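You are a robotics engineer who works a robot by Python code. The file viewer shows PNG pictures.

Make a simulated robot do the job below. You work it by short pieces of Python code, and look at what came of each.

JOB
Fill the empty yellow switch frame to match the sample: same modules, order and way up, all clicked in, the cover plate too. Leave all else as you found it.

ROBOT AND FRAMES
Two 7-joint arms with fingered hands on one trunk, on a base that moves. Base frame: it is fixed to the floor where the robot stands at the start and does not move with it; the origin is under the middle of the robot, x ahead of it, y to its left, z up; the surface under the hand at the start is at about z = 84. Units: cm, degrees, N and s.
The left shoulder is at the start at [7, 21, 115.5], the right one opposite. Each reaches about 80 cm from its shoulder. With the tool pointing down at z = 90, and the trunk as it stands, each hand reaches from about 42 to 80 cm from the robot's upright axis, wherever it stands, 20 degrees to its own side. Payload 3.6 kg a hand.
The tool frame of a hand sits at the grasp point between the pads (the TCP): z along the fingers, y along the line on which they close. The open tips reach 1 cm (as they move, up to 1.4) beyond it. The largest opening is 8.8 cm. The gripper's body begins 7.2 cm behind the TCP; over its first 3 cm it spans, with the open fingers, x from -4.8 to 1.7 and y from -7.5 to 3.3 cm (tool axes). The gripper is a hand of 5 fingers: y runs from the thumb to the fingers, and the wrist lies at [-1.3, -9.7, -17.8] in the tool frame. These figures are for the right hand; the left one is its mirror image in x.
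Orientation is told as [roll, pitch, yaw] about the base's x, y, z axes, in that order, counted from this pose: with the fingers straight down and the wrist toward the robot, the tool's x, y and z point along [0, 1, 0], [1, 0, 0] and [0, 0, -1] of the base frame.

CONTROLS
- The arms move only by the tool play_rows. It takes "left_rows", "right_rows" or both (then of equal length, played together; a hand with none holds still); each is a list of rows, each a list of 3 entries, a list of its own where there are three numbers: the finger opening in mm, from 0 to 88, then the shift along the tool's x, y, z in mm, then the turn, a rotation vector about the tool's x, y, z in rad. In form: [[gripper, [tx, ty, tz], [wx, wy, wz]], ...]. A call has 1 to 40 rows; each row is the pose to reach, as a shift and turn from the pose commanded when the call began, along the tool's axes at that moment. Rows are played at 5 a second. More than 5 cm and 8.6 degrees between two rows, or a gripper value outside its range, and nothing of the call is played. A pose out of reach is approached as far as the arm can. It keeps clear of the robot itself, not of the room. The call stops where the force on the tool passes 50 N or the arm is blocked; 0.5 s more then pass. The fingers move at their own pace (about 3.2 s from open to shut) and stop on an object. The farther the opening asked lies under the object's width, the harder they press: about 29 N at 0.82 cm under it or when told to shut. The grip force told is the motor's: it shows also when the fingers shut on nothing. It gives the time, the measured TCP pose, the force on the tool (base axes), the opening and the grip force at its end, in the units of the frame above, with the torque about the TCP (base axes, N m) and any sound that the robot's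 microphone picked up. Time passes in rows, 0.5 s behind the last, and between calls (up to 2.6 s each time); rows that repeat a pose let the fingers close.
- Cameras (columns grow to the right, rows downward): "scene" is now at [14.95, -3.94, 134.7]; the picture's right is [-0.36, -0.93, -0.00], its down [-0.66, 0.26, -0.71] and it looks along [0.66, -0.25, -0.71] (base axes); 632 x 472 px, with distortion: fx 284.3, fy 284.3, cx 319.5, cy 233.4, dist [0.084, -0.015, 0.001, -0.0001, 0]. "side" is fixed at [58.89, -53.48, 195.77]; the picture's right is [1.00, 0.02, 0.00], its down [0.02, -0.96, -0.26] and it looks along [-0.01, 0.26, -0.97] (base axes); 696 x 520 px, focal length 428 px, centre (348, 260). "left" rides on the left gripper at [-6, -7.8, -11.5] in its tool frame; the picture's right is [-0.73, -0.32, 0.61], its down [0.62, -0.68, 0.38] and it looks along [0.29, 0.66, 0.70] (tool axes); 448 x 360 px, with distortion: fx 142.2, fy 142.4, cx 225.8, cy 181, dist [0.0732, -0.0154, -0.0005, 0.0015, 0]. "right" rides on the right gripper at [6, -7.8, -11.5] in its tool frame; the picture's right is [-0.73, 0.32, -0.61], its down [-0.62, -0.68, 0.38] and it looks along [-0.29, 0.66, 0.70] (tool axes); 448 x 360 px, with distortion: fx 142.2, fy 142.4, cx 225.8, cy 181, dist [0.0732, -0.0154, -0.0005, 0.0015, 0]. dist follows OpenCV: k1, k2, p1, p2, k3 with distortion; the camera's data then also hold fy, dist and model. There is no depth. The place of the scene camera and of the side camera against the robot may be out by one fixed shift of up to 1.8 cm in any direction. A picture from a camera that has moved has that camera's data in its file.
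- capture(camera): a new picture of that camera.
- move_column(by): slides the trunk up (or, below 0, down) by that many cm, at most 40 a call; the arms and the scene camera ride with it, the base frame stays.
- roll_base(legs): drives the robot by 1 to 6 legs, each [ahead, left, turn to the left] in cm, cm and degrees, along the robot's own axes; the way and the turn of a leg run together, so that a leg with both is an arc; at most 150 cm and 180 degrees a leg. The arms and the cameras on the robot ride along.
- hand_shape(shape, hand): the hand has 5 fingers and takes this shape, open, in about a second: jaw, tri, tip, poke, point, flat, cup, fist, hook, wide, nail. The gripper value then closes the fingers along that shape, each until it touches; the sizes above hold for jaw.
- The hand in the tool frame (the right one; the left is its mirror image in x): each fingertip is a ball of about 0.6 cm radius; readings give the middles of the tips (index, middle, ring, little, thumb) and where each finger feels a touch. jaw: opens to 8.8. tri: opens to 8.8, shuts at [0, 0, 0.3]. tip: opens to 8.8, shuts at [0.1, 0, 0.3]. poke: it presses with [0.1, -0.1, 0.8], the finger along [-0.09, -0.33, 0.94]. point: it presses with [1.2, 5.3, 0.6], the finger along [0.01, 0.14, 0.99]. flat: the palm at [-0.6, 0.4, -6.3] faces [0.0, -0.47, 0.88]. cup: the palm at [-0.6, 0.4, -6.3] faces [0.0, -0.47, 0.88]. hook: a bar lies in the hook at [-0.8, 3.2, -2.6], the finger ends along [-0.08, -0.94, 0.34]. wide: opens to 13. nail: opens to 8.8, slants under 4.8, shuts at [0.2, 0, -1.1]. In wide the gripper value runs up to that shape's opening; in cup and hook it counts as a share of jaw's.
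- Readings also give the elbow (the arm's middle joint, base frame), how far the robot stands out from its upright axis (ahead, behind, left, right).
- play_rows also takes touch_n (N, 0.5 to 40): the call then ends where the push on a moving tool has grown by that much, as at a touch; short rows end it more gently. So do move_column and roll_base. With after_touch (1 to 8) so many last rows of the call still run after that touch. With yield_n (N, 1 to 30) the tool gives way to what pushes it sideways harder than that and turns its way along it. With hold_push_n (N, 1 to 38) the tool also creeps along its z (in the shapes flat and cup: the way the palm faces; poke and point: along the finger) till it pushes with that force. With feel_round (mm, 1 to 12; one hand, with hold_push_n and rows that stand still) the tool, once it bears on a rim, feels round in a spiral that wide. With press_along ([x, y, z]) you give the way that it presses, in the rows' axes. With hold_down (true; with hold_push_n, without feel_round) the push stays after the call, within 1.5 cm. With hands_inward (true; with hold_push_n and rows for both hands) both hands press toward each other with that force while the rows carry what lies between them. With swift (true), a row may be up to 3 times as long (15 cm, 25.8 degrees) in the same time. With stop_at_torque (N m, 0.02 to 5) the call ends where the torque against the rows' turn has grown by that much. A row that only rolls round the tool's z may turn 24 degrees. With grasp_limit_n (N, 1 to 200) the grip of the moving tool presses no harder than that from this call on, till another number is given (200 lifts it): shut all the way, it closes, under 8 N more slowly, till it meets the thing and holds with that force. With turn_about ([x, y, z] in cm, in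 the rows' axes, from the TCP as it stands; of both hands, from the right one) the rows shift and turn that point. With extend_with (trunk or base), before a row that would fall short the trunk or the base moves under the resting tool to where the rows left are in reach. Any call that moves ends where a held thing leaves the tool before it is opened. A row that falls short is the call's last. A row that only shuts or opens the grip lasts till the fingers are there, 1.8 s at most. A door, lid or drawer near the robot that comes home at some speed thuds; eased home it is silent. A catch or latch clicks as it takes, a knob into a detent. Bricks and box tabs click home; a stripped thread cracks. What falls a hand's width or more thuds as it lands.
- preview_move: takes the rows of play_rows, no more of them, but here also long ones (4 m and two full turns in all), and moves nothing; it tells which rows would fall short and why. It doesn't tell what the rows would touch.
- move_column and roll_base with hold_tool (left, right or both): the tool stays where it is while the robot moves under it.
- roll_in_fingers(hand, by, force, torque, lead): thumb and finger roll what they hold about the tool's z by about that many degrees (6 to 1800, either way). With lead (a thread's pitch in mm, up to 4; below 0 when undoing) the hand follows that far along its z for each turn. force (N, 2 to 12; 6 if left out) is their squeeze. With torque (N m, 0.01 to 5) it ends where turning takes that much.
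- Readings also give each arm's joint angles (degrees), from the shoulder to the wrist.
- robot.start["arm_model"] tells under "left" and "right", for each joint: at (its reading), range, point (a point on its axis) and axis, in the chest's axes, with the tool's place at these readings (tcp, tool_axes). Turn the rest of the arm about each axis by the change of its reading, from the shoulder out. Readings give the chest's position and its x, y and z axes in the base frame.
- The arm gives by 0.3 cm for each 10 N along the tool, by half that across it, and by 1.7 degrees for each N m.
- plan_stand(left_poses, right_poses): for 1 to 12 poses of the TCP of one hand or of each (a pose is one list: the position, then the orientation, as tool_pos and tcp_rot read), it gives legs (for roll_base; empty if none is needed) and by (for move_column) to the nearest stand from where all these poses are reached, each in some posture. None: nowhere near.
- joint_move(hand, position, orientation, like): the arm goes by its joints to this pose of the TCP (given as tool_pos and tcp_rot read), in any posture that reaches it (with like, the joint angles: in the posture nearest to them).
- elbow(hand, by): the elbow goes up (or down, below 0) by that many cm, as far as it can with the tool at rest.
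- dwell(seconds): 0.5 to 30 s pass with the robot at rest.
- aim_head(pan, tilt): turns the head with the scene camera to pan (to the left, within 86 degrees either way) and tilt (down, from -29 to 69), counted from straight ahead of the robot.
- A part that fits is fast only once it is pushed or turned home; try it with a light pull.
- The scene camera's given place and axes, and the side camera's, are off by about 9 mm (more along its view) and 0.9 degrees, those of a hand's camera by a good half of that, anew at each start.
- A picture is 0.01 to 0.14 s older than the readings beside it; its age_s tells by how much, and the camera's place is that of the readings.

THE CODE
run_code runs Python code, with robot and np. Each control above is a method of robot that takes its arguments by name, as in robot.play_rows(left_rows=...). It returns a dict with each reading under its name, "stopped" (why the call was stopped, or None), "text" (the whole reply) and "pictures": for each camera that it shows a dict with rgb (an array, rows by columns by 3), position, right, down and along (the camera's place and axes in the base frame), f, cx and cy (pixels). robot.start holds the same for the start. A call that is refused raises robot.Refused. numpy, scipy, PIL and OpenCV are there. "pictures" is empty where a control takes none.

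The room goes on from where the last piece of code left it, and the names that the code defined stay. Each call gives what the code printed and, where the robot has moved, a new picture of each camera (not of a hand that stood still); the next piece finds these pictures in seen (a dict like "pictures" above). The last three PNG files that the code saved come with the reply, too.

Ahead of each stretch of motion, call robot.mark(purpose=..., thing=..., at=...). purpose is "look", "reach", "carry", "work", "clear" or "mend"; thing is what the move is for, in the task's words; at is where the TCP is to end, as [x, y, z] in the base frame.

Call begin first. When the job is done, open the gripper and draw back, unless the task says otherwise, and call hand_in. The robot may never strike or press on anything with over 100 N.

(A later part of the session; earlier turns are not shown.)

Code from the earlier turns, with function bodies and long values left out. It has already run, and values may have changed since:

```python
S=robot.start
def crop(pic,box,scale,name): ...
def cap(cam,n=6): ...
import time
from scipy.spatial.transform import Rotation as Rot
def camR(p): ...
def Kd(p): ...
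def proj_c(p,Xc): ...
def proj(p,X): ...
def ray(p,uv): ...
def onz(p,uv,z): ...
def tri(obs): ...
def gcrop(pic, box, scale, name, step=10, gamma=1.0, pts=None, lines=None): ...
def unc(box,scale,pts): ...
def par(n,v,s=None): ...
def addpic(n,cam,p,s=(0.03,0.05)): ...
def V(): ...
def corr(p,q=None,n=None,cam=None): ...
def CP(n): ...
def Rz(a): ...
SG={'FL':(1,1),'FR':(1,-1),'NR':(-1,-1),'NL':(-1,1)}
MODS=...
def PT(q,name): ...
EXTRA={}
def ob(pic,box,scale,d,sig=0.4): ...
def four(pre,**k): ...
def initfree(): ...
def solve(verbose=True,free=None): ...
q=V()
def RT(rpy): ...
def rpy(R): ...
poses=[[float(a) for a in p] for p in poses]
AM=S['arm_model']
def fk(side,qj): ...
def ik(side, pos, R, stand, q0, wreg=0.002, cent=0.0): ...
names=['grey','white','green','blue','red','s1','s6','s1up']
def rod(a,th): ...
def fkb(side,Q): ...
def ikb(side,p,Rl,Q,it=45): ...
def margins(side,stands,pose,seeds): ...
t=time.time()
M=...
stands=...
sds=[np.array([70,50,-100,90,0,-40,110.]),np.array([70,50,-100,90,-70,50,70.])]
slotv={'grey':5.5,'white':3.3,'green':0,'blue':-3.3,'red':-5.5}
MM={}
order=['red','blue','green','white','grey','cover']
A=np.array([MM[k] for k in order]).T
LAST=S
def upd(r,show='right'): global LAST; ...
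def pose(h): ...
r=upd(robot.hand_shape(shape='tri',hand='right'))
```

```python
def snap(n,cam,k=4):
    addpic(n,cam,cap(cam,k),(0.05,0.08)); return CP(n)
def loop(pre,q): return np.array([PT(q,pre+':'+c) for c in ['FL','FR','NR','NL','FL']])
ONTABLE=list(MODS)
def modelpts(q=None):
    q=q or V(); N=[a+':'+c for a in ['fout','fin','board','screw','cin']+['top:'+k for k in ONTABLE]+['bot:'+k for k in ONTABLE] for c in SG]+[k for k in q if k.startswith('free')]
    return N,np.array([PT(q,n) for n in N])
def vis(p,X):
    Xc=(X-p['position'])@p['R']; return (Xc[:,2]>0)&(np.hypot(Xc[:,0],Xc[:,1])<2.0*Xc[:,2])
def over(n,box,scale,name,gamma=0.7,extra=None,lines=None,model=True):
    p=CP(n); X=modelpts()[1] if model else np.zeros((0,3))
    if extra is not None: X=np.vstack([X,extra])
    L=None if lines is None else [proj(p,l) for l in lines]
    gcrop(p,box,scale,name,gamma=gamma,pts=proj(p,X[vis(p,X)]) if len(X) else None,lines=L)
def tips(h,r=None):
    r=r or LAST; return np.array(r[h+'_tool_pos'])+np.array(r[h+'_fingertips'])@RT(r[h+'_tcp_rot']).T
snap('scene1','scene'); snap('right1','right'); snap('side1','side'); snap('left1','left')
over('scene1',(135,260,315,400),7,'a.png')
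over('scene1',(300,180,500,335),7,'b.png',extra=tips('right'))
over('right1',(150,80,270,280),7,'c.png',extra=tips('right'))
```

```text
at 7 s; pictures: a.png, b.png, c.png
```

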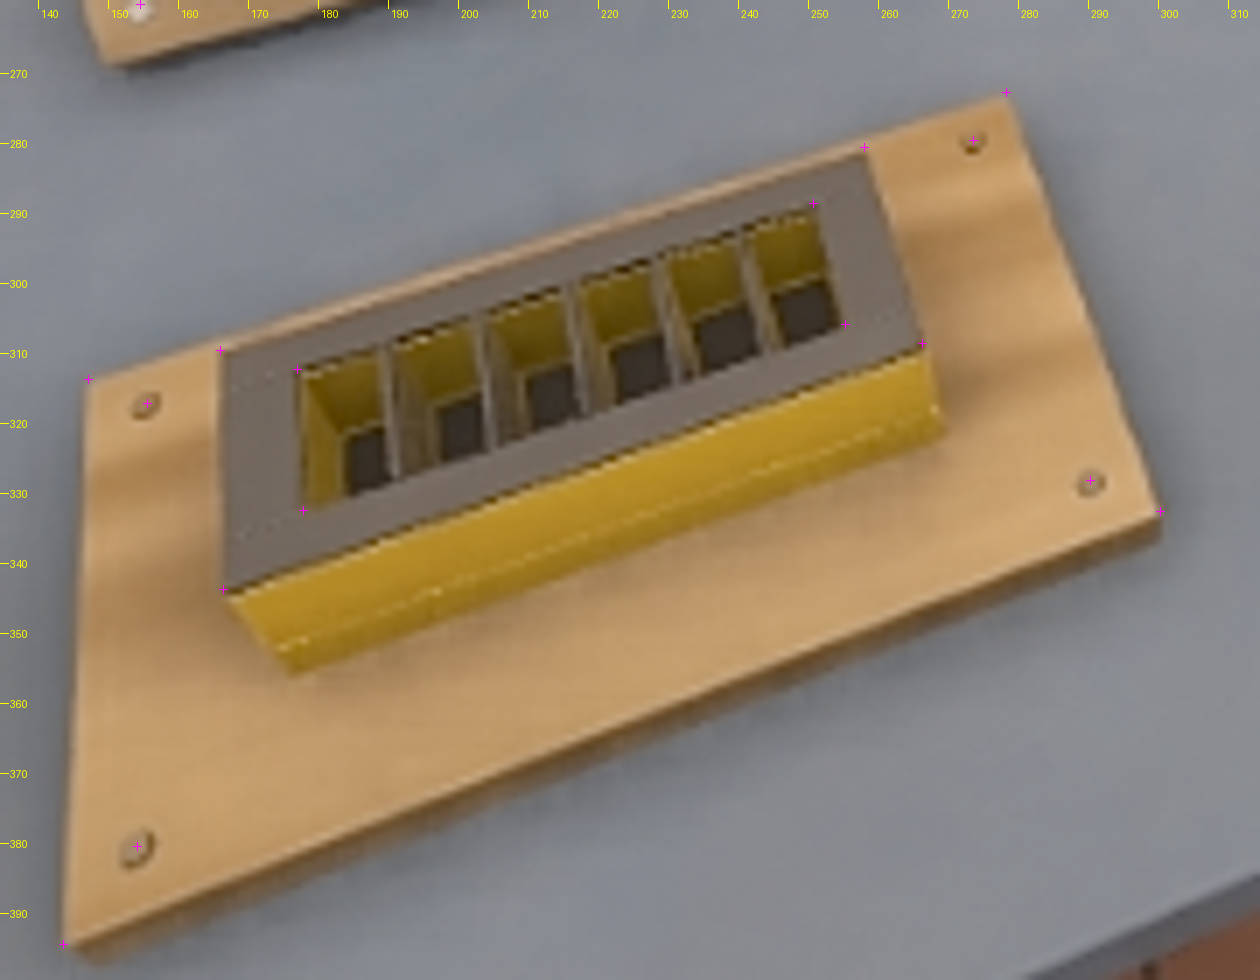

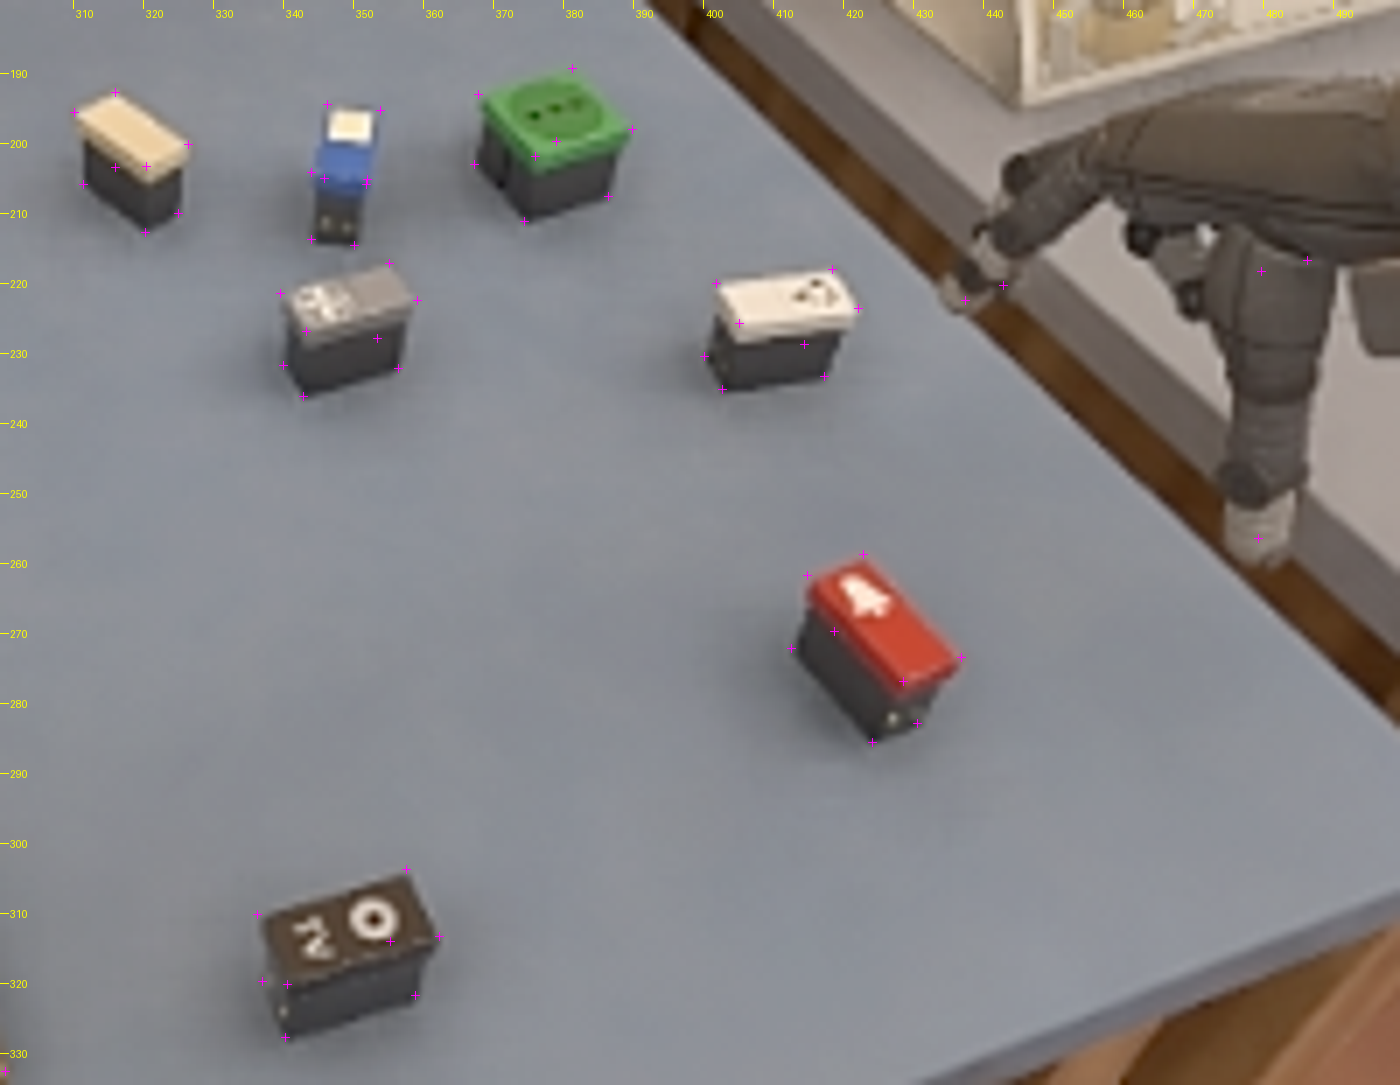

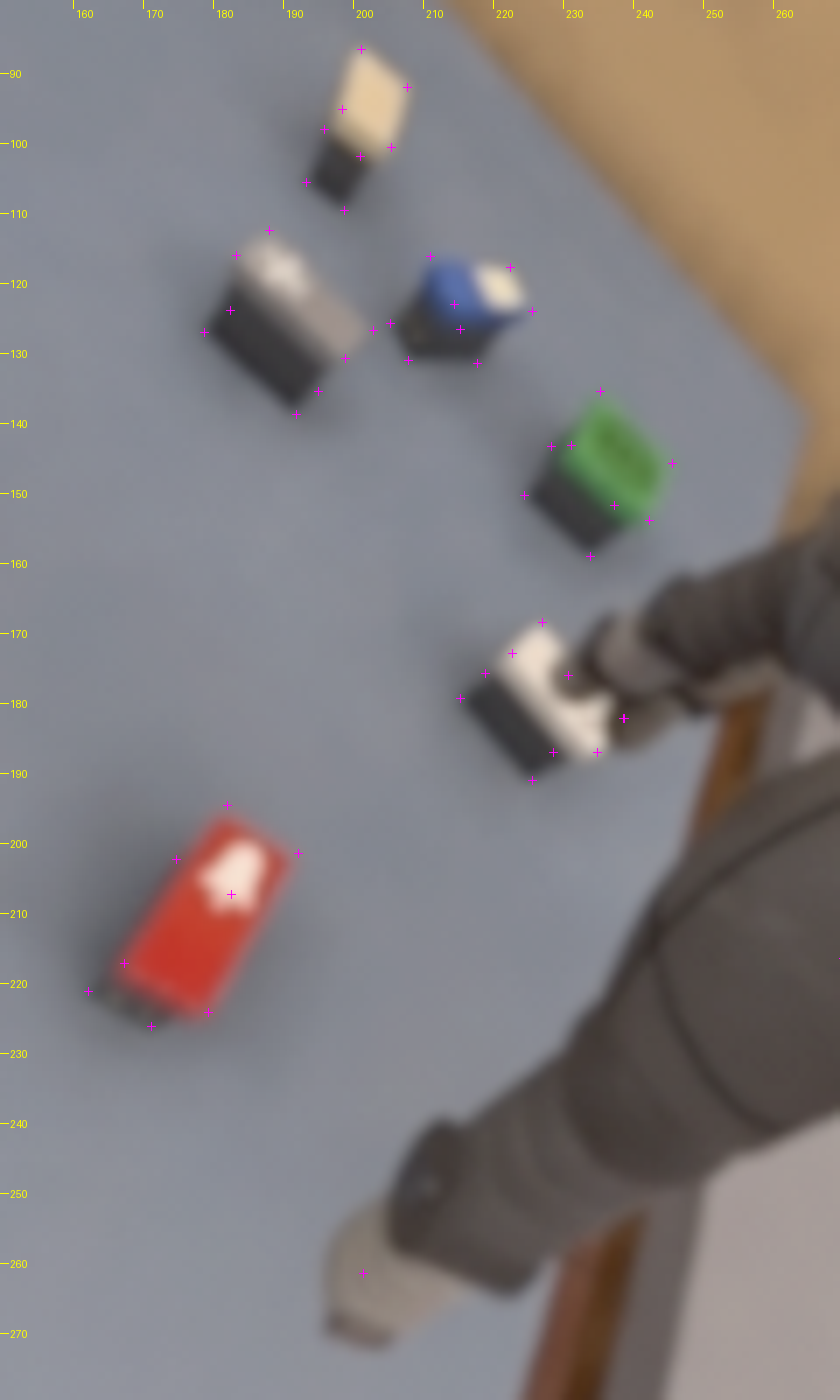

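```python
ob('scene1',(135,260),7,{**four('fout',FL=(220,353),FR=(866,151),NR=(924,345),NL=(223,593)),**four('fin',FL=(296,371),FR=(818,203),NR=(843,326),NL=(302,511)),**four('board',FL=(86,381),FR=(1007,94),NR=(1161,514),NL=(63,946)),**four('screw',FL=(146,404),FR=(973,141),NR=(1090,482),NL=(136,848)),**four('boardb',NL=(95,968),NR=(1160,540))})
ob('scene1',(300,180),7,{**four('top:red',FL=(808,578),FR=(864,559),NR=(960,658),NL=(902,682)),**four('bot:red',FL=(794,650),NL=(874,742),NR=(920,724)),
 **four('top:tv',NL=(259,917),FL=(407,874),FR=(439,939),NR=(288,986)),**four('bot:tv',NR=(288,1039),FR=(417,997)),
 **four('top:white',NL=(715,283),FL=(835,271),FR=(860,309),NR=(738,324)),**four('bot:white',NL=(706,358),NR=(724,392),FR=(826,379)),
 **four('top:beige',FL=(75,113),FR=(116,94),NR=(190,146),NL=(147,167)),**four('bot:beige',FL=(85,184),NL=(147,231),NR=(181,214)),
 **four('bot:grey',FL=(304,397),NL=(400,369)),**four('top:grey',FR=(282,295),NR=(390,265),NL=(418,302)),
 'top:green:C':(555,109),**four('bot:green',FL=(526,222),NL=(610,197),FR=(476,165)),**four('bot:blue',NL=(313,242),NR=(356,245))},0.5)
ob('right1',(150,80),7,{**four('top:red',FL=(224,810),FR=(297,857),NR=(207,1014)),**four('bot:red',NL=(87,991),NR=(151,1028)),**four('bot:grey',FL=(205,332),NL=(296,412)),**four('bot:white',NR=(461,700),FR=(532,779)),**four('bot:green',FL=(526,495),NL=(591,555)),**four('top:beige',FL=(361,48),FR=(410,88))},0.6)
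EXTRA['w']=lambda q,t: WP[t[1]]
WP={'thumb1':tips('right')[4],'index1':tips('right')[0]}
ob('scene1',(300,180),7,{'w:thumb1':(1257,537),'w:index1':(964,292)},0.7)
ob('right1',(150,80),7,{'w:thumb1':(372,1275)},1.2)
solve()
q=V()
for n,box,s,xy,pt in [('left0',(220,50),6,(998,141),'top:beige:FL'),('left0',(220,50),6,(1149,133),'top:beige:NL'),('scene1',(300,180),7,(147,181),'top:beige:NL'),('scene1',(300,180),7,(896,696),'top:red:NL'),('scene1',(300,180),7,(734,340),'top:white:NR')]:
    X=PT(q,pt); uv=np.array(unc(box,s,[xy])[0]); ds=np.arange(0,1.5,0.02)
    e=np.linalg.norm(proj(CP(n),X-ds[:,None]*[0,0,1])-uv,axis=1); print(pt,ds[e.argmin()],e.min())

from scipy.interpolate import CubicSpline, PchipInterpolator
def path(h,way,v=3.5,w=7.0,nmin=2,n=None,start=None):
    """way: list of (pos, rpy). Smooth path through them; returns list of (pos,R)"""
    p0,R0=start or pose(h)
    Ps=np.array([p0]+[a[0] for a in way],float); Es=np.array([rpy(R0)]+[a[1] for a in way],float)
    d=np.maximum(np.linalg.norm(np.diff(Ps,axis=0),axis=1)/v,np.linalg.norm(np.diff(Es,axis=0),axis=1)/w)+1e-6
    s=np.r_[0,np.cumsum(d)]; f=PchipInterpolator(s,np.c_[Ps,Es]); ss=np.linspace(0,s[-1],400); Y=f(ss)
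    L=np.r_[0,np.cumsum(np.maximum(np.linalg.norm(np.diff(Y[:,:3],axis=0),axis=1)/v,np.linalg.norm(np.diff(Y[:,3:],axis=0),axis=1)/w)+1e-9)]
    n=n or max(nmin,int(np.ceil(L[-1]+2.5)))
    i=np.arange(n); sp=np.minimum(1,np.minimum((i+1)/3,(n-i)/4)); u=np.cumsum(sp)/sp.sum()
    Z=f(np.interp(u*L[-1],L,ss))
    return [(z[:3],RT(z[3:])) for z in Z]
def torows(h,ps,g,start=None):
    p0,R0=start or pose(h); g=np.broadcast_to(g,len(ps))
    return [[float(gg),(10*R0.T@(p-p0)).tolist(),Rot.from_matrix(R0.T@R).as_rotvec().tolist()] for (p,R),gg in zip(ps,g)]
m=q['m_red']
rr=torows('right',path('right',[([m[0],m[1],90.2],[0,0,m[2]])],n=10),62)
lr=torows('left',path('left',[([54,2,105],[0,0,-35])],n=10),88)
print(robot.preview_move(right_rows=rr,left_rows=lr)['text'])
```

```text
cam_scene [-0.79 -0.96 -1.93  0.24  1.    0.47] +- [0.17 0.14 0.19 0.11 0.12 0.12]
cam_side [ 0.25 -0.21 -0.44  0.05  0.09  0.16] +- [0.54 0.45 0.21 0.22 0.28 0.15]
cam_left [ 0.18  0.44  0.19 -0.41  0.34  0.42] +- [0.2  0.16 0.16 0.16 0.18 0.14]
cam_right [ 0.26 -0.01  0.13  0.3  -0.09  0.09] +- [0.09 0.13 0.19 0.16 0.17 0.14]
table [84.] +- [0.17]
frame [ 50.57 -22.28  -0.24] +- [0.13 0.14 0.14]
ftop [90.41] +- [0.17]
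fout [3.29 8.17] +- [0.02 0.02]
fin [1.99 6.46] +- [0.02 0.02]
board [ 7.49 12.98] +- [0.02 0.02]
bz [85.49] +- [0.17]
screw [ 6.01 11.51  0.11] +- [0.02 0.02 0.04]
cover [47.7   7.74 -0.24] +- [0.18 0.16 0.26]
cz [86.88] +- [0.2]
cin [2.26 6.66] +- [0.03 0.03]
face [2.23 1.08] +- [0.01 0.01]
mh [3.57] +- [0.07]
body [1.98 0.88] +- [0.02 0.03]
m_grey [ 65.19 -56.4   90.08] +- [0.12 0.14 0.86]
dh_grey [0.] +- [0.09]
m_white [  59.33  -71.14 -101.96] +- [0.12 0.15 0.87]
dh_white [0.03] +- [0.1]
m_green [ 72.09 -69.05  91.22] +- [0.13 0.16 0.73]
dh_green [0.01] +- [0.09]
m_blue [ 73.4  -60.38 -33.56] +- [0.13 0.16 0.93]
dh_blue [0.06] +- [0.1]
m_red [ 45.9  -65.18   2.32] +- [0.1  0.14 0.64]
dh_red [-0.03] +- [0.09]
m_beige [ 77.33 -52.73  18.33] +- [0.13 0.16 0.63]
dh_beige [0.06] +- [0.08]
m_tv [ 42.47 -45.07 -93.48] +- [0.1  0.14 0.7 ]
dh_tv [-0.14] +- [0.09]
scene0 rms 0.2; side0 rms 0.18; right0 rms 0.42; left0 rms 0.2; scene1 rms 0.2; right1 rms 0.2; [('right0', 'fin:FL', [-1.2, 0.0]), ('right0', 'bot:red:NL', [-0.3, -1.5]), ('right0', 'top:red:FR', [-0.2, 1.1])]
top:beige:FL 0.74 0.7284416869124535
top:beige:NL 0.86 0.03377921433850589
top:beige:NL 0.7000000000000001 0.03335642390197097
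top:red:NL 0.68 0.28248816188993725
top:white:NR 0.8 0.21714769229655567
left hand would fall short: row 9, 10 (row 9: joint 7 at its end (1 is at the shoulder); short by 0.6 cm and 1.0 degrees; another posture of the arm reaches the last pose; with extend_with the robot looks for a place from which the rows are in reach)
left fingertips at the last pose, as now bent (base frame): [[57.7, -1.2, 104.8], [58.6, -0.1, 104.7], [59.4, 1.1, 105.0], [60.0, 2.2, 106.6], [49.9, 4.9, 104.9]]
right fingertips at the last pose, as now bent (base frame): [[50.6, -64.2, 90.1], [50.8, -65.6, 90.0], [45.2, -67.2, 94.7], [45.1, -68.1, 95.1], [40.8, -65.3, 90.2]]
at 7 s; pictures: scene, side
```

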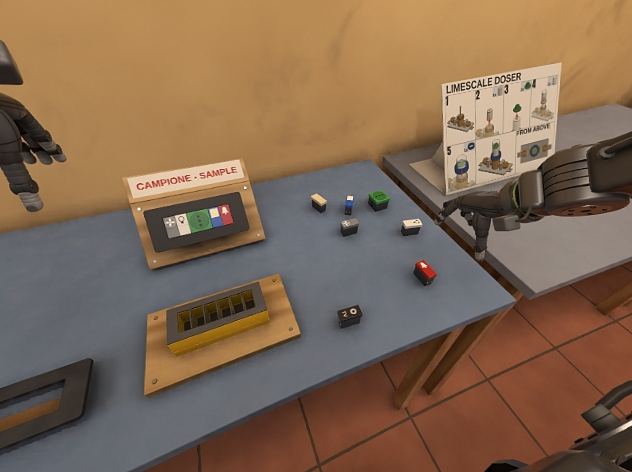

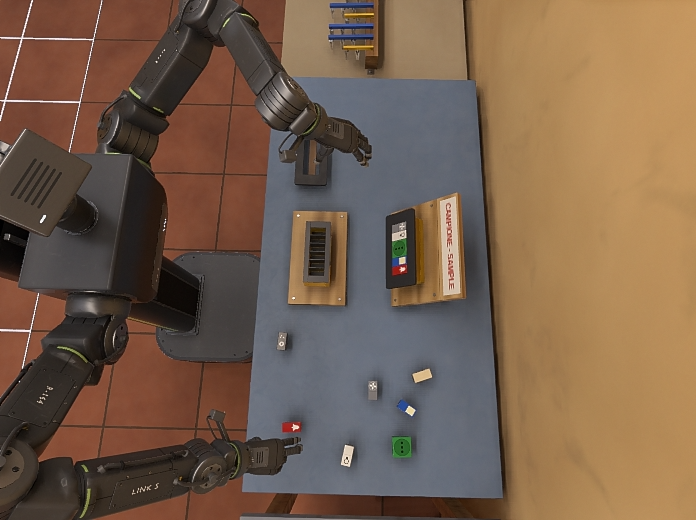

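```python
par('table',84,0.03); solve(False); q=V(); m=q['m_red']
rr=torows('right',path('right',[([m[0],m[1],89.8],[0,0,m[2]])],n=9),58)
lr=torows('left',path('left',[([54,2,101],[0,0,-24])],n=9),88)
t=robot.preview_move(right_rows=rr,left_rows=lr)['text']; print(t)
if 'short' not in t:
    robot.mark(purpose='reach',thing='red bell module',at=[float(m[0]),float(m[1]),87.7])
    r=upd(robot.play_rows(right_rows=rr,left_rows=lr),['left','right']); print(r['right_fingertips'])
    snap('right2','right'); snap('left2','left'); snap('scene2','scene')
    over('right2',(160,160,280,280),9,'a.png',extra=tips('right'))
    over('left2',(260,0,448,200),6,'b.png')
    over('scene2',(390,225,480,305),11,'c.png',extra=tips('right'))
```

```text
every row is in reach
left fingertips at the last pose, as now bent (base frame): [[58.2, -0.4, 100.8], [58.9, 0.8, 100.7], [59.5, 2.1, 101.0], [59.8, 3.4, 102.6], [49.4, 4.1, 100.9]]
right fingertips at the last pose, as now bent (base frame): [[50.6, -64.2, 89.7], [50.8, -65.6, 89.6], [45.2, -67.2, 94.3], [45.1, -68.1, 94.7], [40.8, -65.3, 89.8]]
left pos [54.09, 1.93, 101.09] rot [0.1, 0.0, -24.2] F [0.3, -0.3, 0.5] T [0.01, -0.03, 0.01] w 8.77 g 0.0 q [115.4, 74.1, -112.7, 116.0, -95.4, 53.4, -159.4]
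right pos [45.79, -65.12, 89.83] rot [0.0, -0.4, 2.1] F [-0.3, -0.1, 0.2] T [0.03, 0.0, 0.03] w 5.92 g 0.0 q [-7.3, 113.4, -25.1, 125.2, 45.9, -23.4, 67.3]
t 10.0 stopped None {"left joints allow a turn about the tool's z of": [0.0, -100.0], "right joints allow a turn about the tool's z of": [40.0, -360.0]}
[[0.75, 3.52, 0.33], [-0.72, 3.51, 0.27], [-2.08, -0.61, -4.54], [-3.09, -0.73, -5.2], [-0.05, -3.51, 0.34]]
at 10 s; pictures: scene, right, left, side, a.png, b.png, c.png
```

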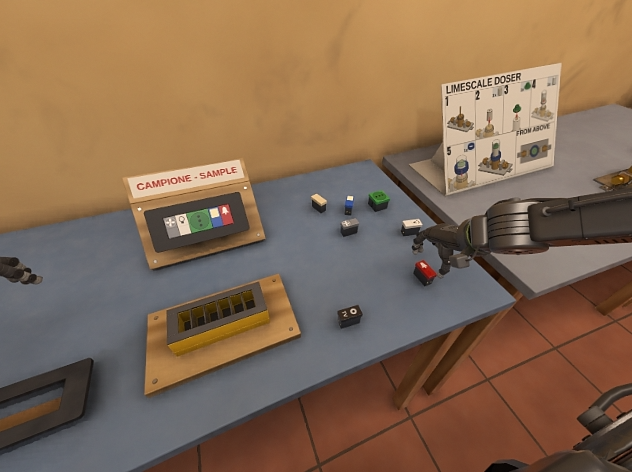

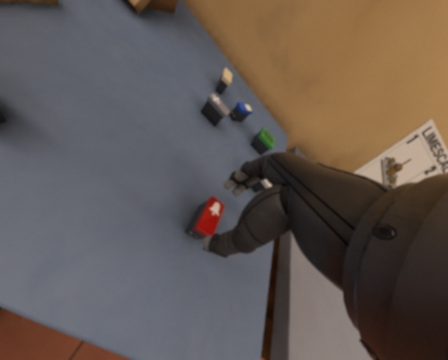

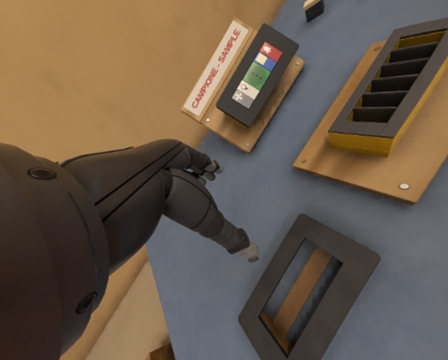

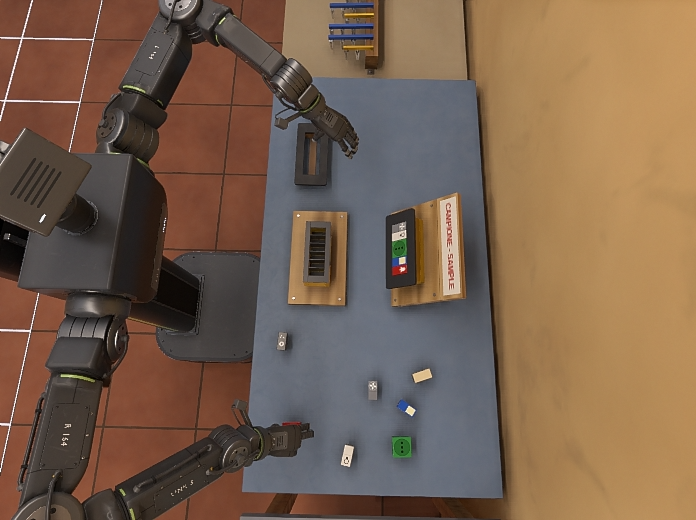

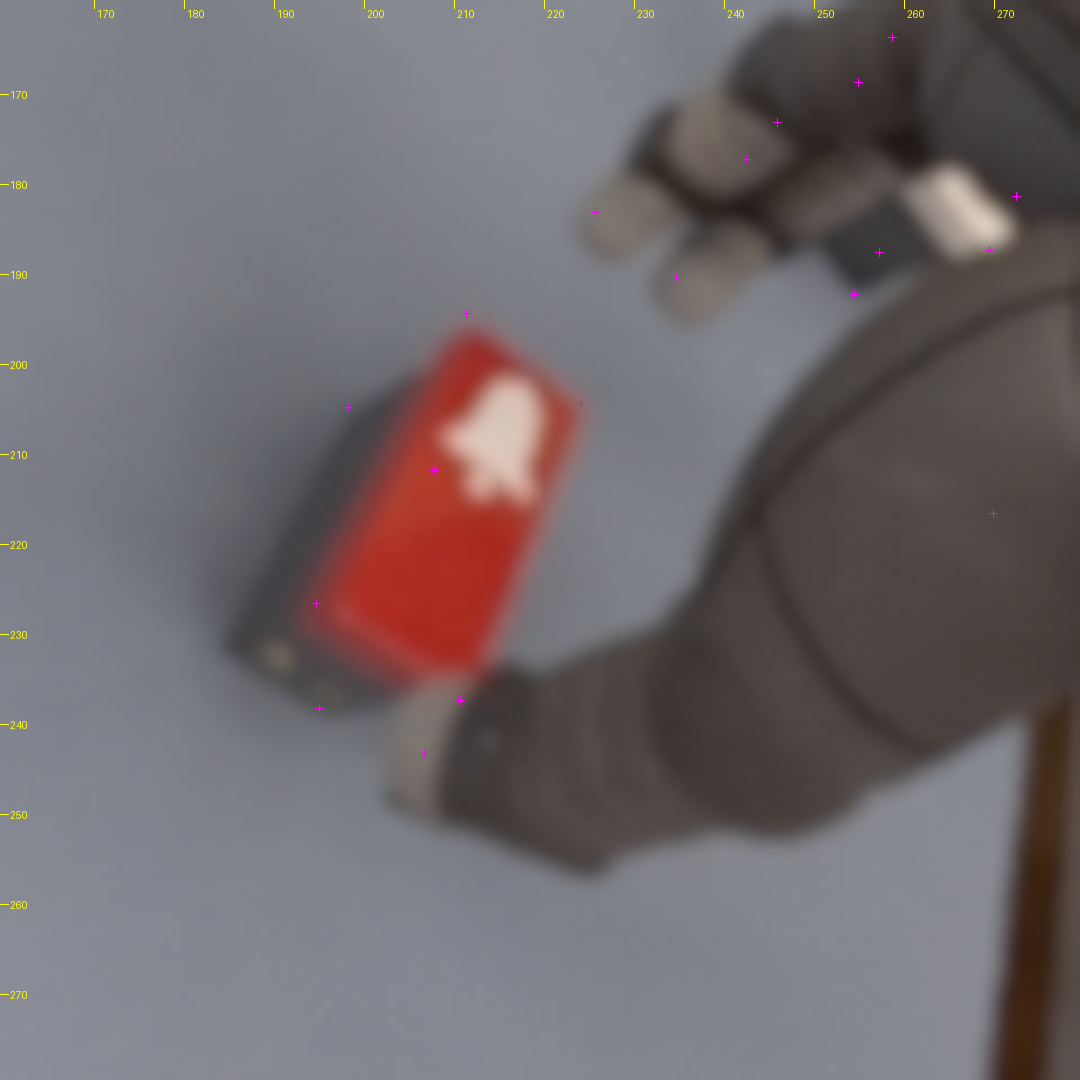

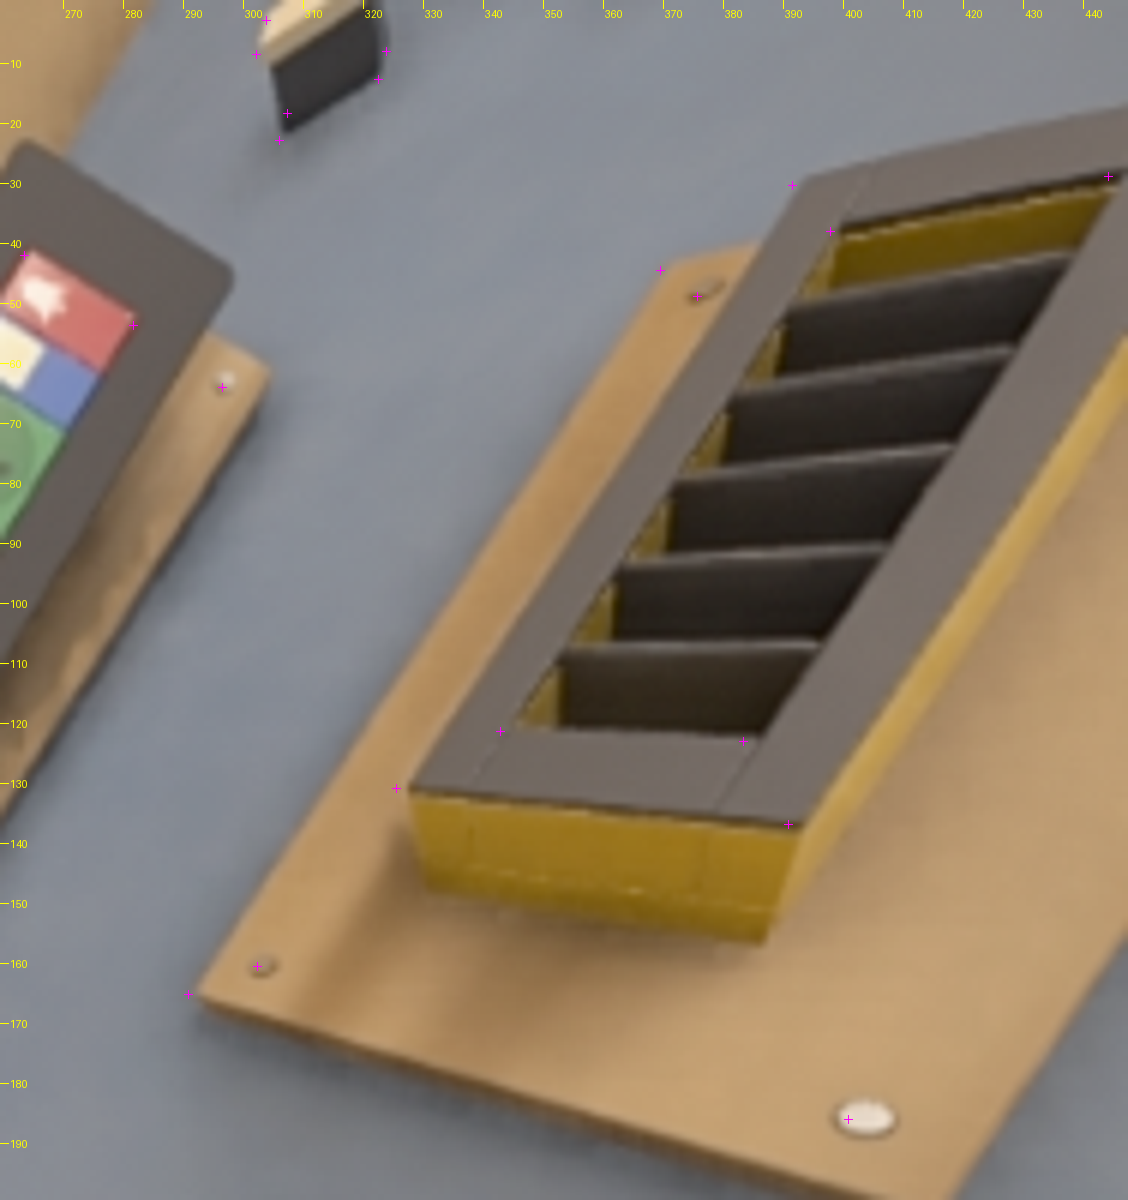

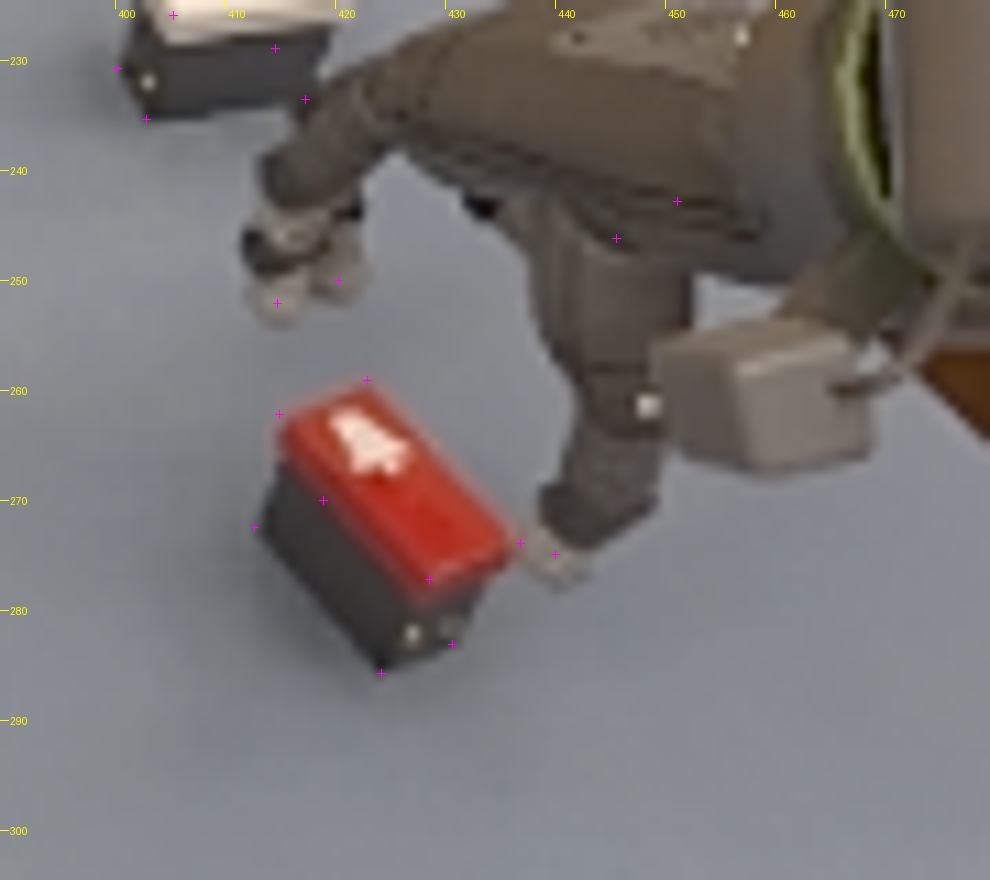

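```python
T=tips('right'); WP.update(index2=T[0],middle2=T[1],thumb2=T[4])
ob('right2',(160,160),9,{'w:index2':(613,221),'w:middle2':(690,286),**four('top:red',FL=(473,319),FR=(590,407)),**four('bot:red',NL=(219,648),FL=(352,410),NR=(325,715))},0.6)
ob('scene2',(390,225),11,{'w:index2':(278,297),'w:middle2':(337,274),'w:thumb2':(556,553),**four('top:red',FL=(281,419),FR=(367,382),NR=(519,543),NL=(428,578)),**four('bot:red',FL=(256,527),NL=(381,673),NR=(453,646))},0.5)
ob('left2',(260,0),6,{**four('fout',FL=(406,785),NL=(803,823),FR=(803,180)),**four('fin',FL=(511,727),NL=(762,735),FR=(840,225),NR=(1124,168)),**four('board',FL=(194,992),FR=(669,264)),**four('screw',FL=(262,965),NL=(865,1117),FR=(706,292)),'free:sBR':(225,383),'free:mTR':(30,249),'free:mBR':(136,316),'bot:beige:FL':(284,134)},0.4)
solve(); q=V()
snap('side2','side')
over('left2',(228,200,392,360),7,'a.png',gamma=0.6)
over('side2',(280,112,345,195),12,'b.png',gamma=0.6)
over('left2',(180,135,280,275),8,'c.png',extra=tips('left'))
```

```text
cam_scene [-0.84 -0.87 -2.03  0.22  0.98  0.39] +- [0.14 0.11 0.11 0.1  0.11 0.09]
cam_side [ 0.17 -0.38 -0.42  0.03  0.07  0.08] +- [0.53 0.43 0.17 0.22 0.28 0.13]
cam_left [ 0.05  0.6   0.22 -0.51  0.45  0.35] +- [0.1  0.1  0.1  0.1  0.13 0.1 ]
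cam_right [ 0.14 -0.05  0.04  0.31 -0.11 -0.01] +- [0.07 0.08 0.09 0.14 0.14 0.12]
table [84.] +- [0.03]
frame [ 50.44 -22.16  -0.14] +- [0.08 0.07 0.1 ]
ftop [90.4] +- [0.06]
fout [3.29 8.17] +- [0.02 0.02]
fin [2.01 6.45] +- [0.01 0.02]
board [ 7.49 12.98] +- [0.02 0.02]
bz [85.49] +- [0.06]
screw [ 6.02 11.5   0.11] +- [0.02 0.02 0.04]
cover [47.54  7.85 -0.17] +- [0.12 0.11 0.24]
cz [86.86] +- [0.12]
cin [2.26 6.66] +- [0.03 0.03]
face [2.23 1.08] +- [0.01 0.01]
mh [3.57] +- [0.07]
body [1.98 0.88] +- [0.02 0.02]
m_grey [ 65.11 -56.27  90.17] +- [0.07 0.07 0.85]
dh_grey [0.] +- [0.09]
m_white [  59.27  -71.02 -101.87] +- [0.08 0.07 0.86]
dh_white [0.04] +- [0.1]
m_green [ 72.03 -68.91  91.31] +- [0.08 0.08 0.73]
dh_green [0.01] +- [0.09]
m_blue [ 73.33 -60.24 -33.48] +- [0.09 0.08 0.93]
dh_blue [0.05] +- [0.1]
m_red [ 45.83 -65.08   2.44] +- [0.06 0.05 0.49]
dh_red [-0.02] +- [0.08]
m_beige [ 77.24 -52.58  18.46] +- [0.08 0.08 0.61]
dh_beige [0.05] +- [0.08]
m_tv [ 42.38 -44.96 -93.38] +- [0.07 0.07 0.69]
dh_tv [-0.14] +- [0.09]
scene0 rms 0.2; side0 rms 0.18; right0 rms 0.41; left0 rms 0.21; scene1 rms 0.21; right1 rms 0.28; right2 rms 0.21; scene2 rms 0.18; left2 rms 0.19; [('right0', 'fin:FL', [-1.1, 0.0]), ('right0', 'bot:red:NL', [-0.3, -1.3]), ('right0', 'top:red:FR', [-0.2, 1.2])]
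at 10 s; pictures: a.png, b.png, c.png
```

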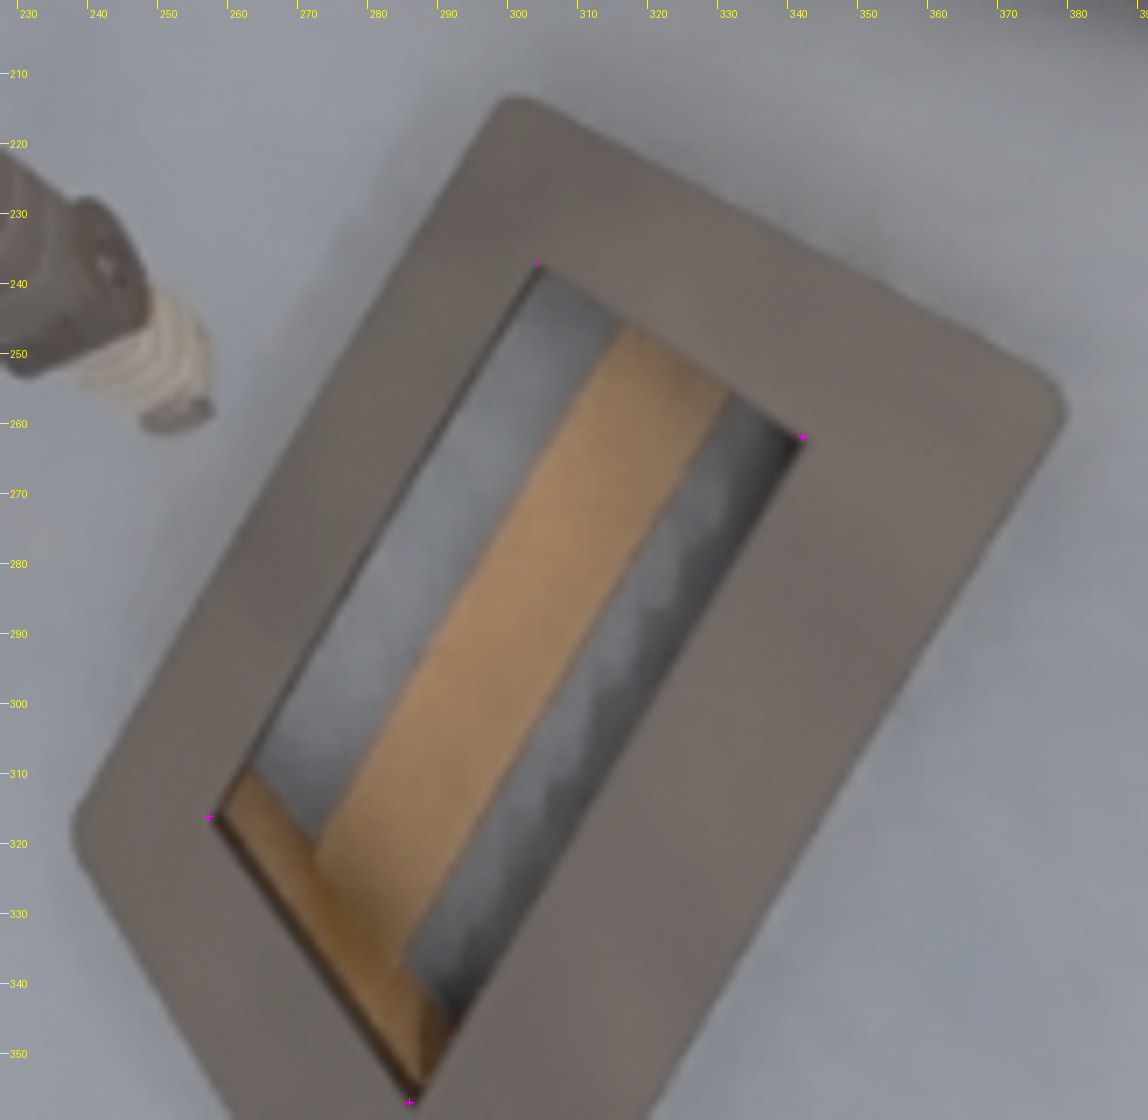

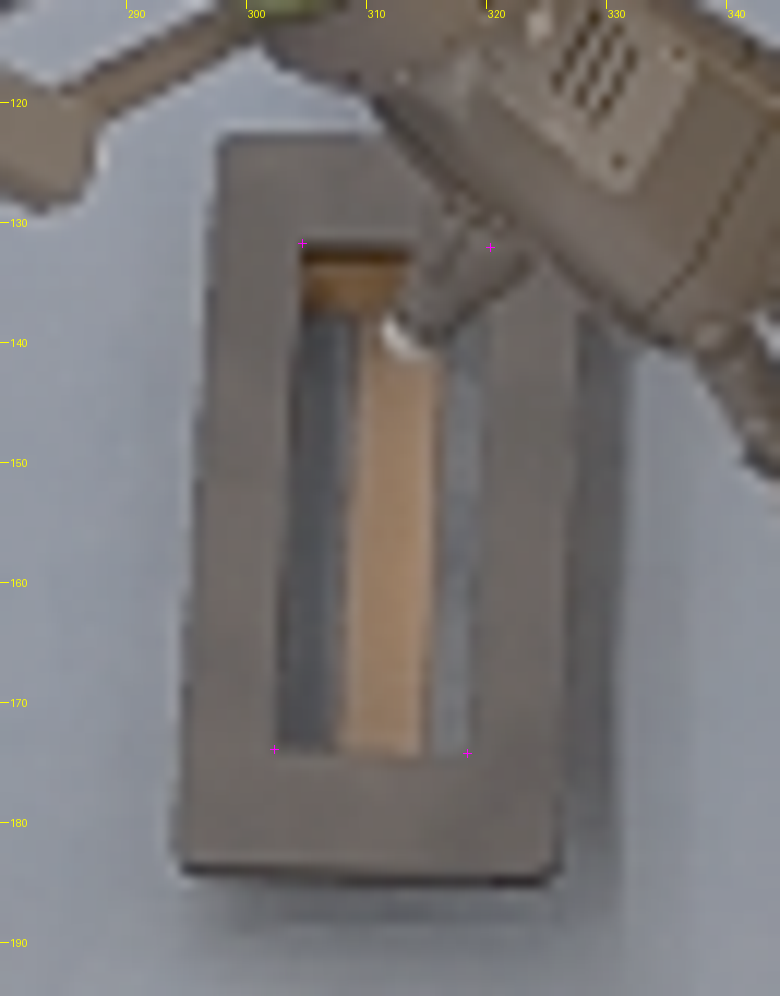

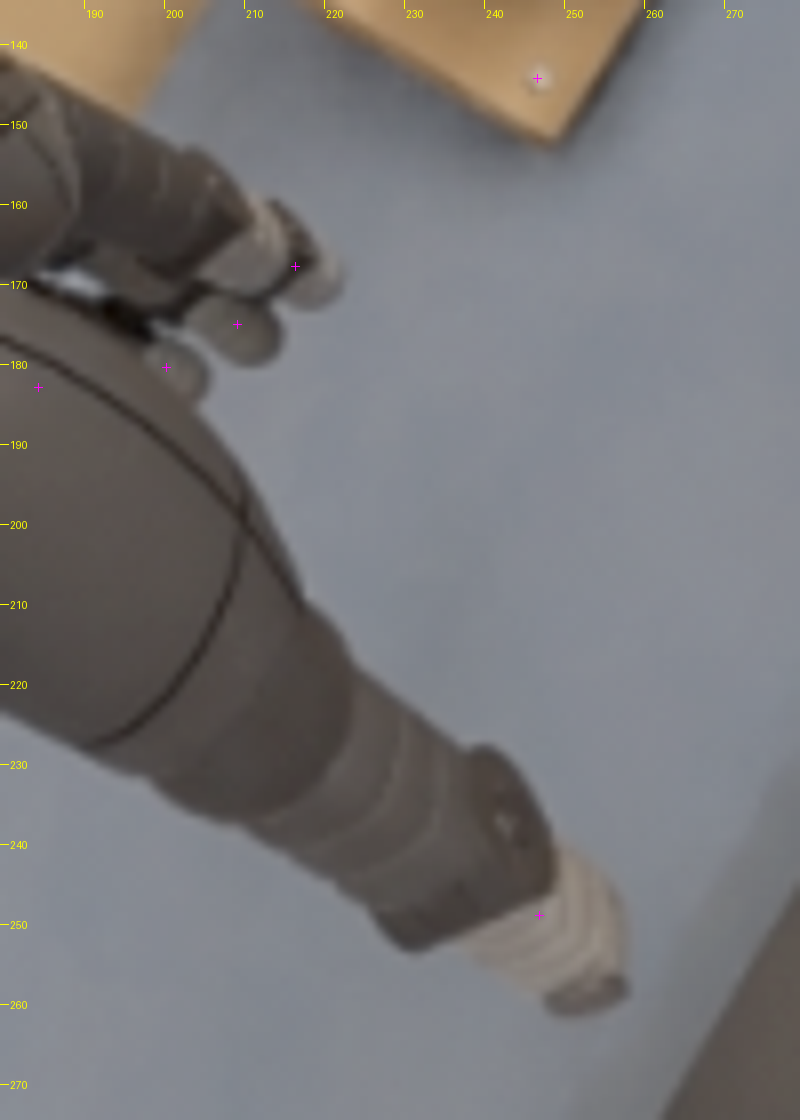

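```python
ob('left2',(228,200),7,four('cin',FR=(537,263),NR=(805,440),FL=(210,816),NL=(415,1106)))
ob('side2',(280,112),12,four('cin',NL=(302,244),NR=(275,750),FR=(469,755)))
ob('left2',(180,135),8,{'free:sBL':(540,79)})
T=tips('left'); WP.update(lindex2=T[0],lmiddle2=T[1],lring2=T[2])
ob('left2',(180,135),8,{'w:lindex2':(310,275),'w:lmiddle2':(250,333),'w:lring2':(178,375)},0.9)
solve(False); q=V(); m=q['m_red']; print(m,q['frame'])
def go(h,way,g,v=3.5,w=7.0,n=None,extra=(),**kw):
    ps=path(h,way,v,w,n=n); rows=torows(h,ps,g)
    for gg in extra: rows.append([float(gg),rows[-1][1],rows[-1][2]])
    t=robot.preview_move(**{h+'_rows':rows})['text']
    if 'short' in t: print('NOT MOVED:',t); return None
    return upd(robot.play_rows(**{h+'_rows':rows},**kw),h)
r=go('right',[([m[0],m[1],87.52],[0,0,m[2]])],56,v=1.0,extra=[36,36,36],grasp_limit_n=18)
print(r['right_fingertips'])
snap('right3','right'); snap('scene3','scene')
over('right3',(175,170,265,260),11,'a.png',extra=tips('right'))
over('scene3',(390,225,480,305),11,'c.png',extra=tips('right'))
```

```text
[ 45.82911142 -65.07279564   2.3483433 ] [ 50.51681162 -22.13706768  -0.24724134]
right pos [45.83, -64.98, 87.61] rot [0.2, 0.2, 2.6] F [0.5, 0.3, 0.0] T [0.01, 0.03, 0.0] w 3.76 g 4.4 q [-10.9, 108.7, -22.8, 123.5, 43.7, -25.1, 65.7]
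t 13.2 stopped None {'left_mean force': [0.12, 0.09, -0.08], 'right_mean force': [-0.08, 0.1, -0.01], 'right_touch': [[0.74, 2.09, 0.38], [-0.8, 2.06, 0.32], None, None, [0.0, -2.31, 0.31]], "right joints allow a turn about the tool's z of": [40.0, -360.0]}
[[0.72, 2.55, 0.46], [-0.72, 2.55, 0.28], [-2.09, -0.65, -5.32], [-3.09, -0.46, -5.81], [-0.02, -2.74, 0.28]]
at 13 s; pictures: scene, right, side, a.png, c.png
```

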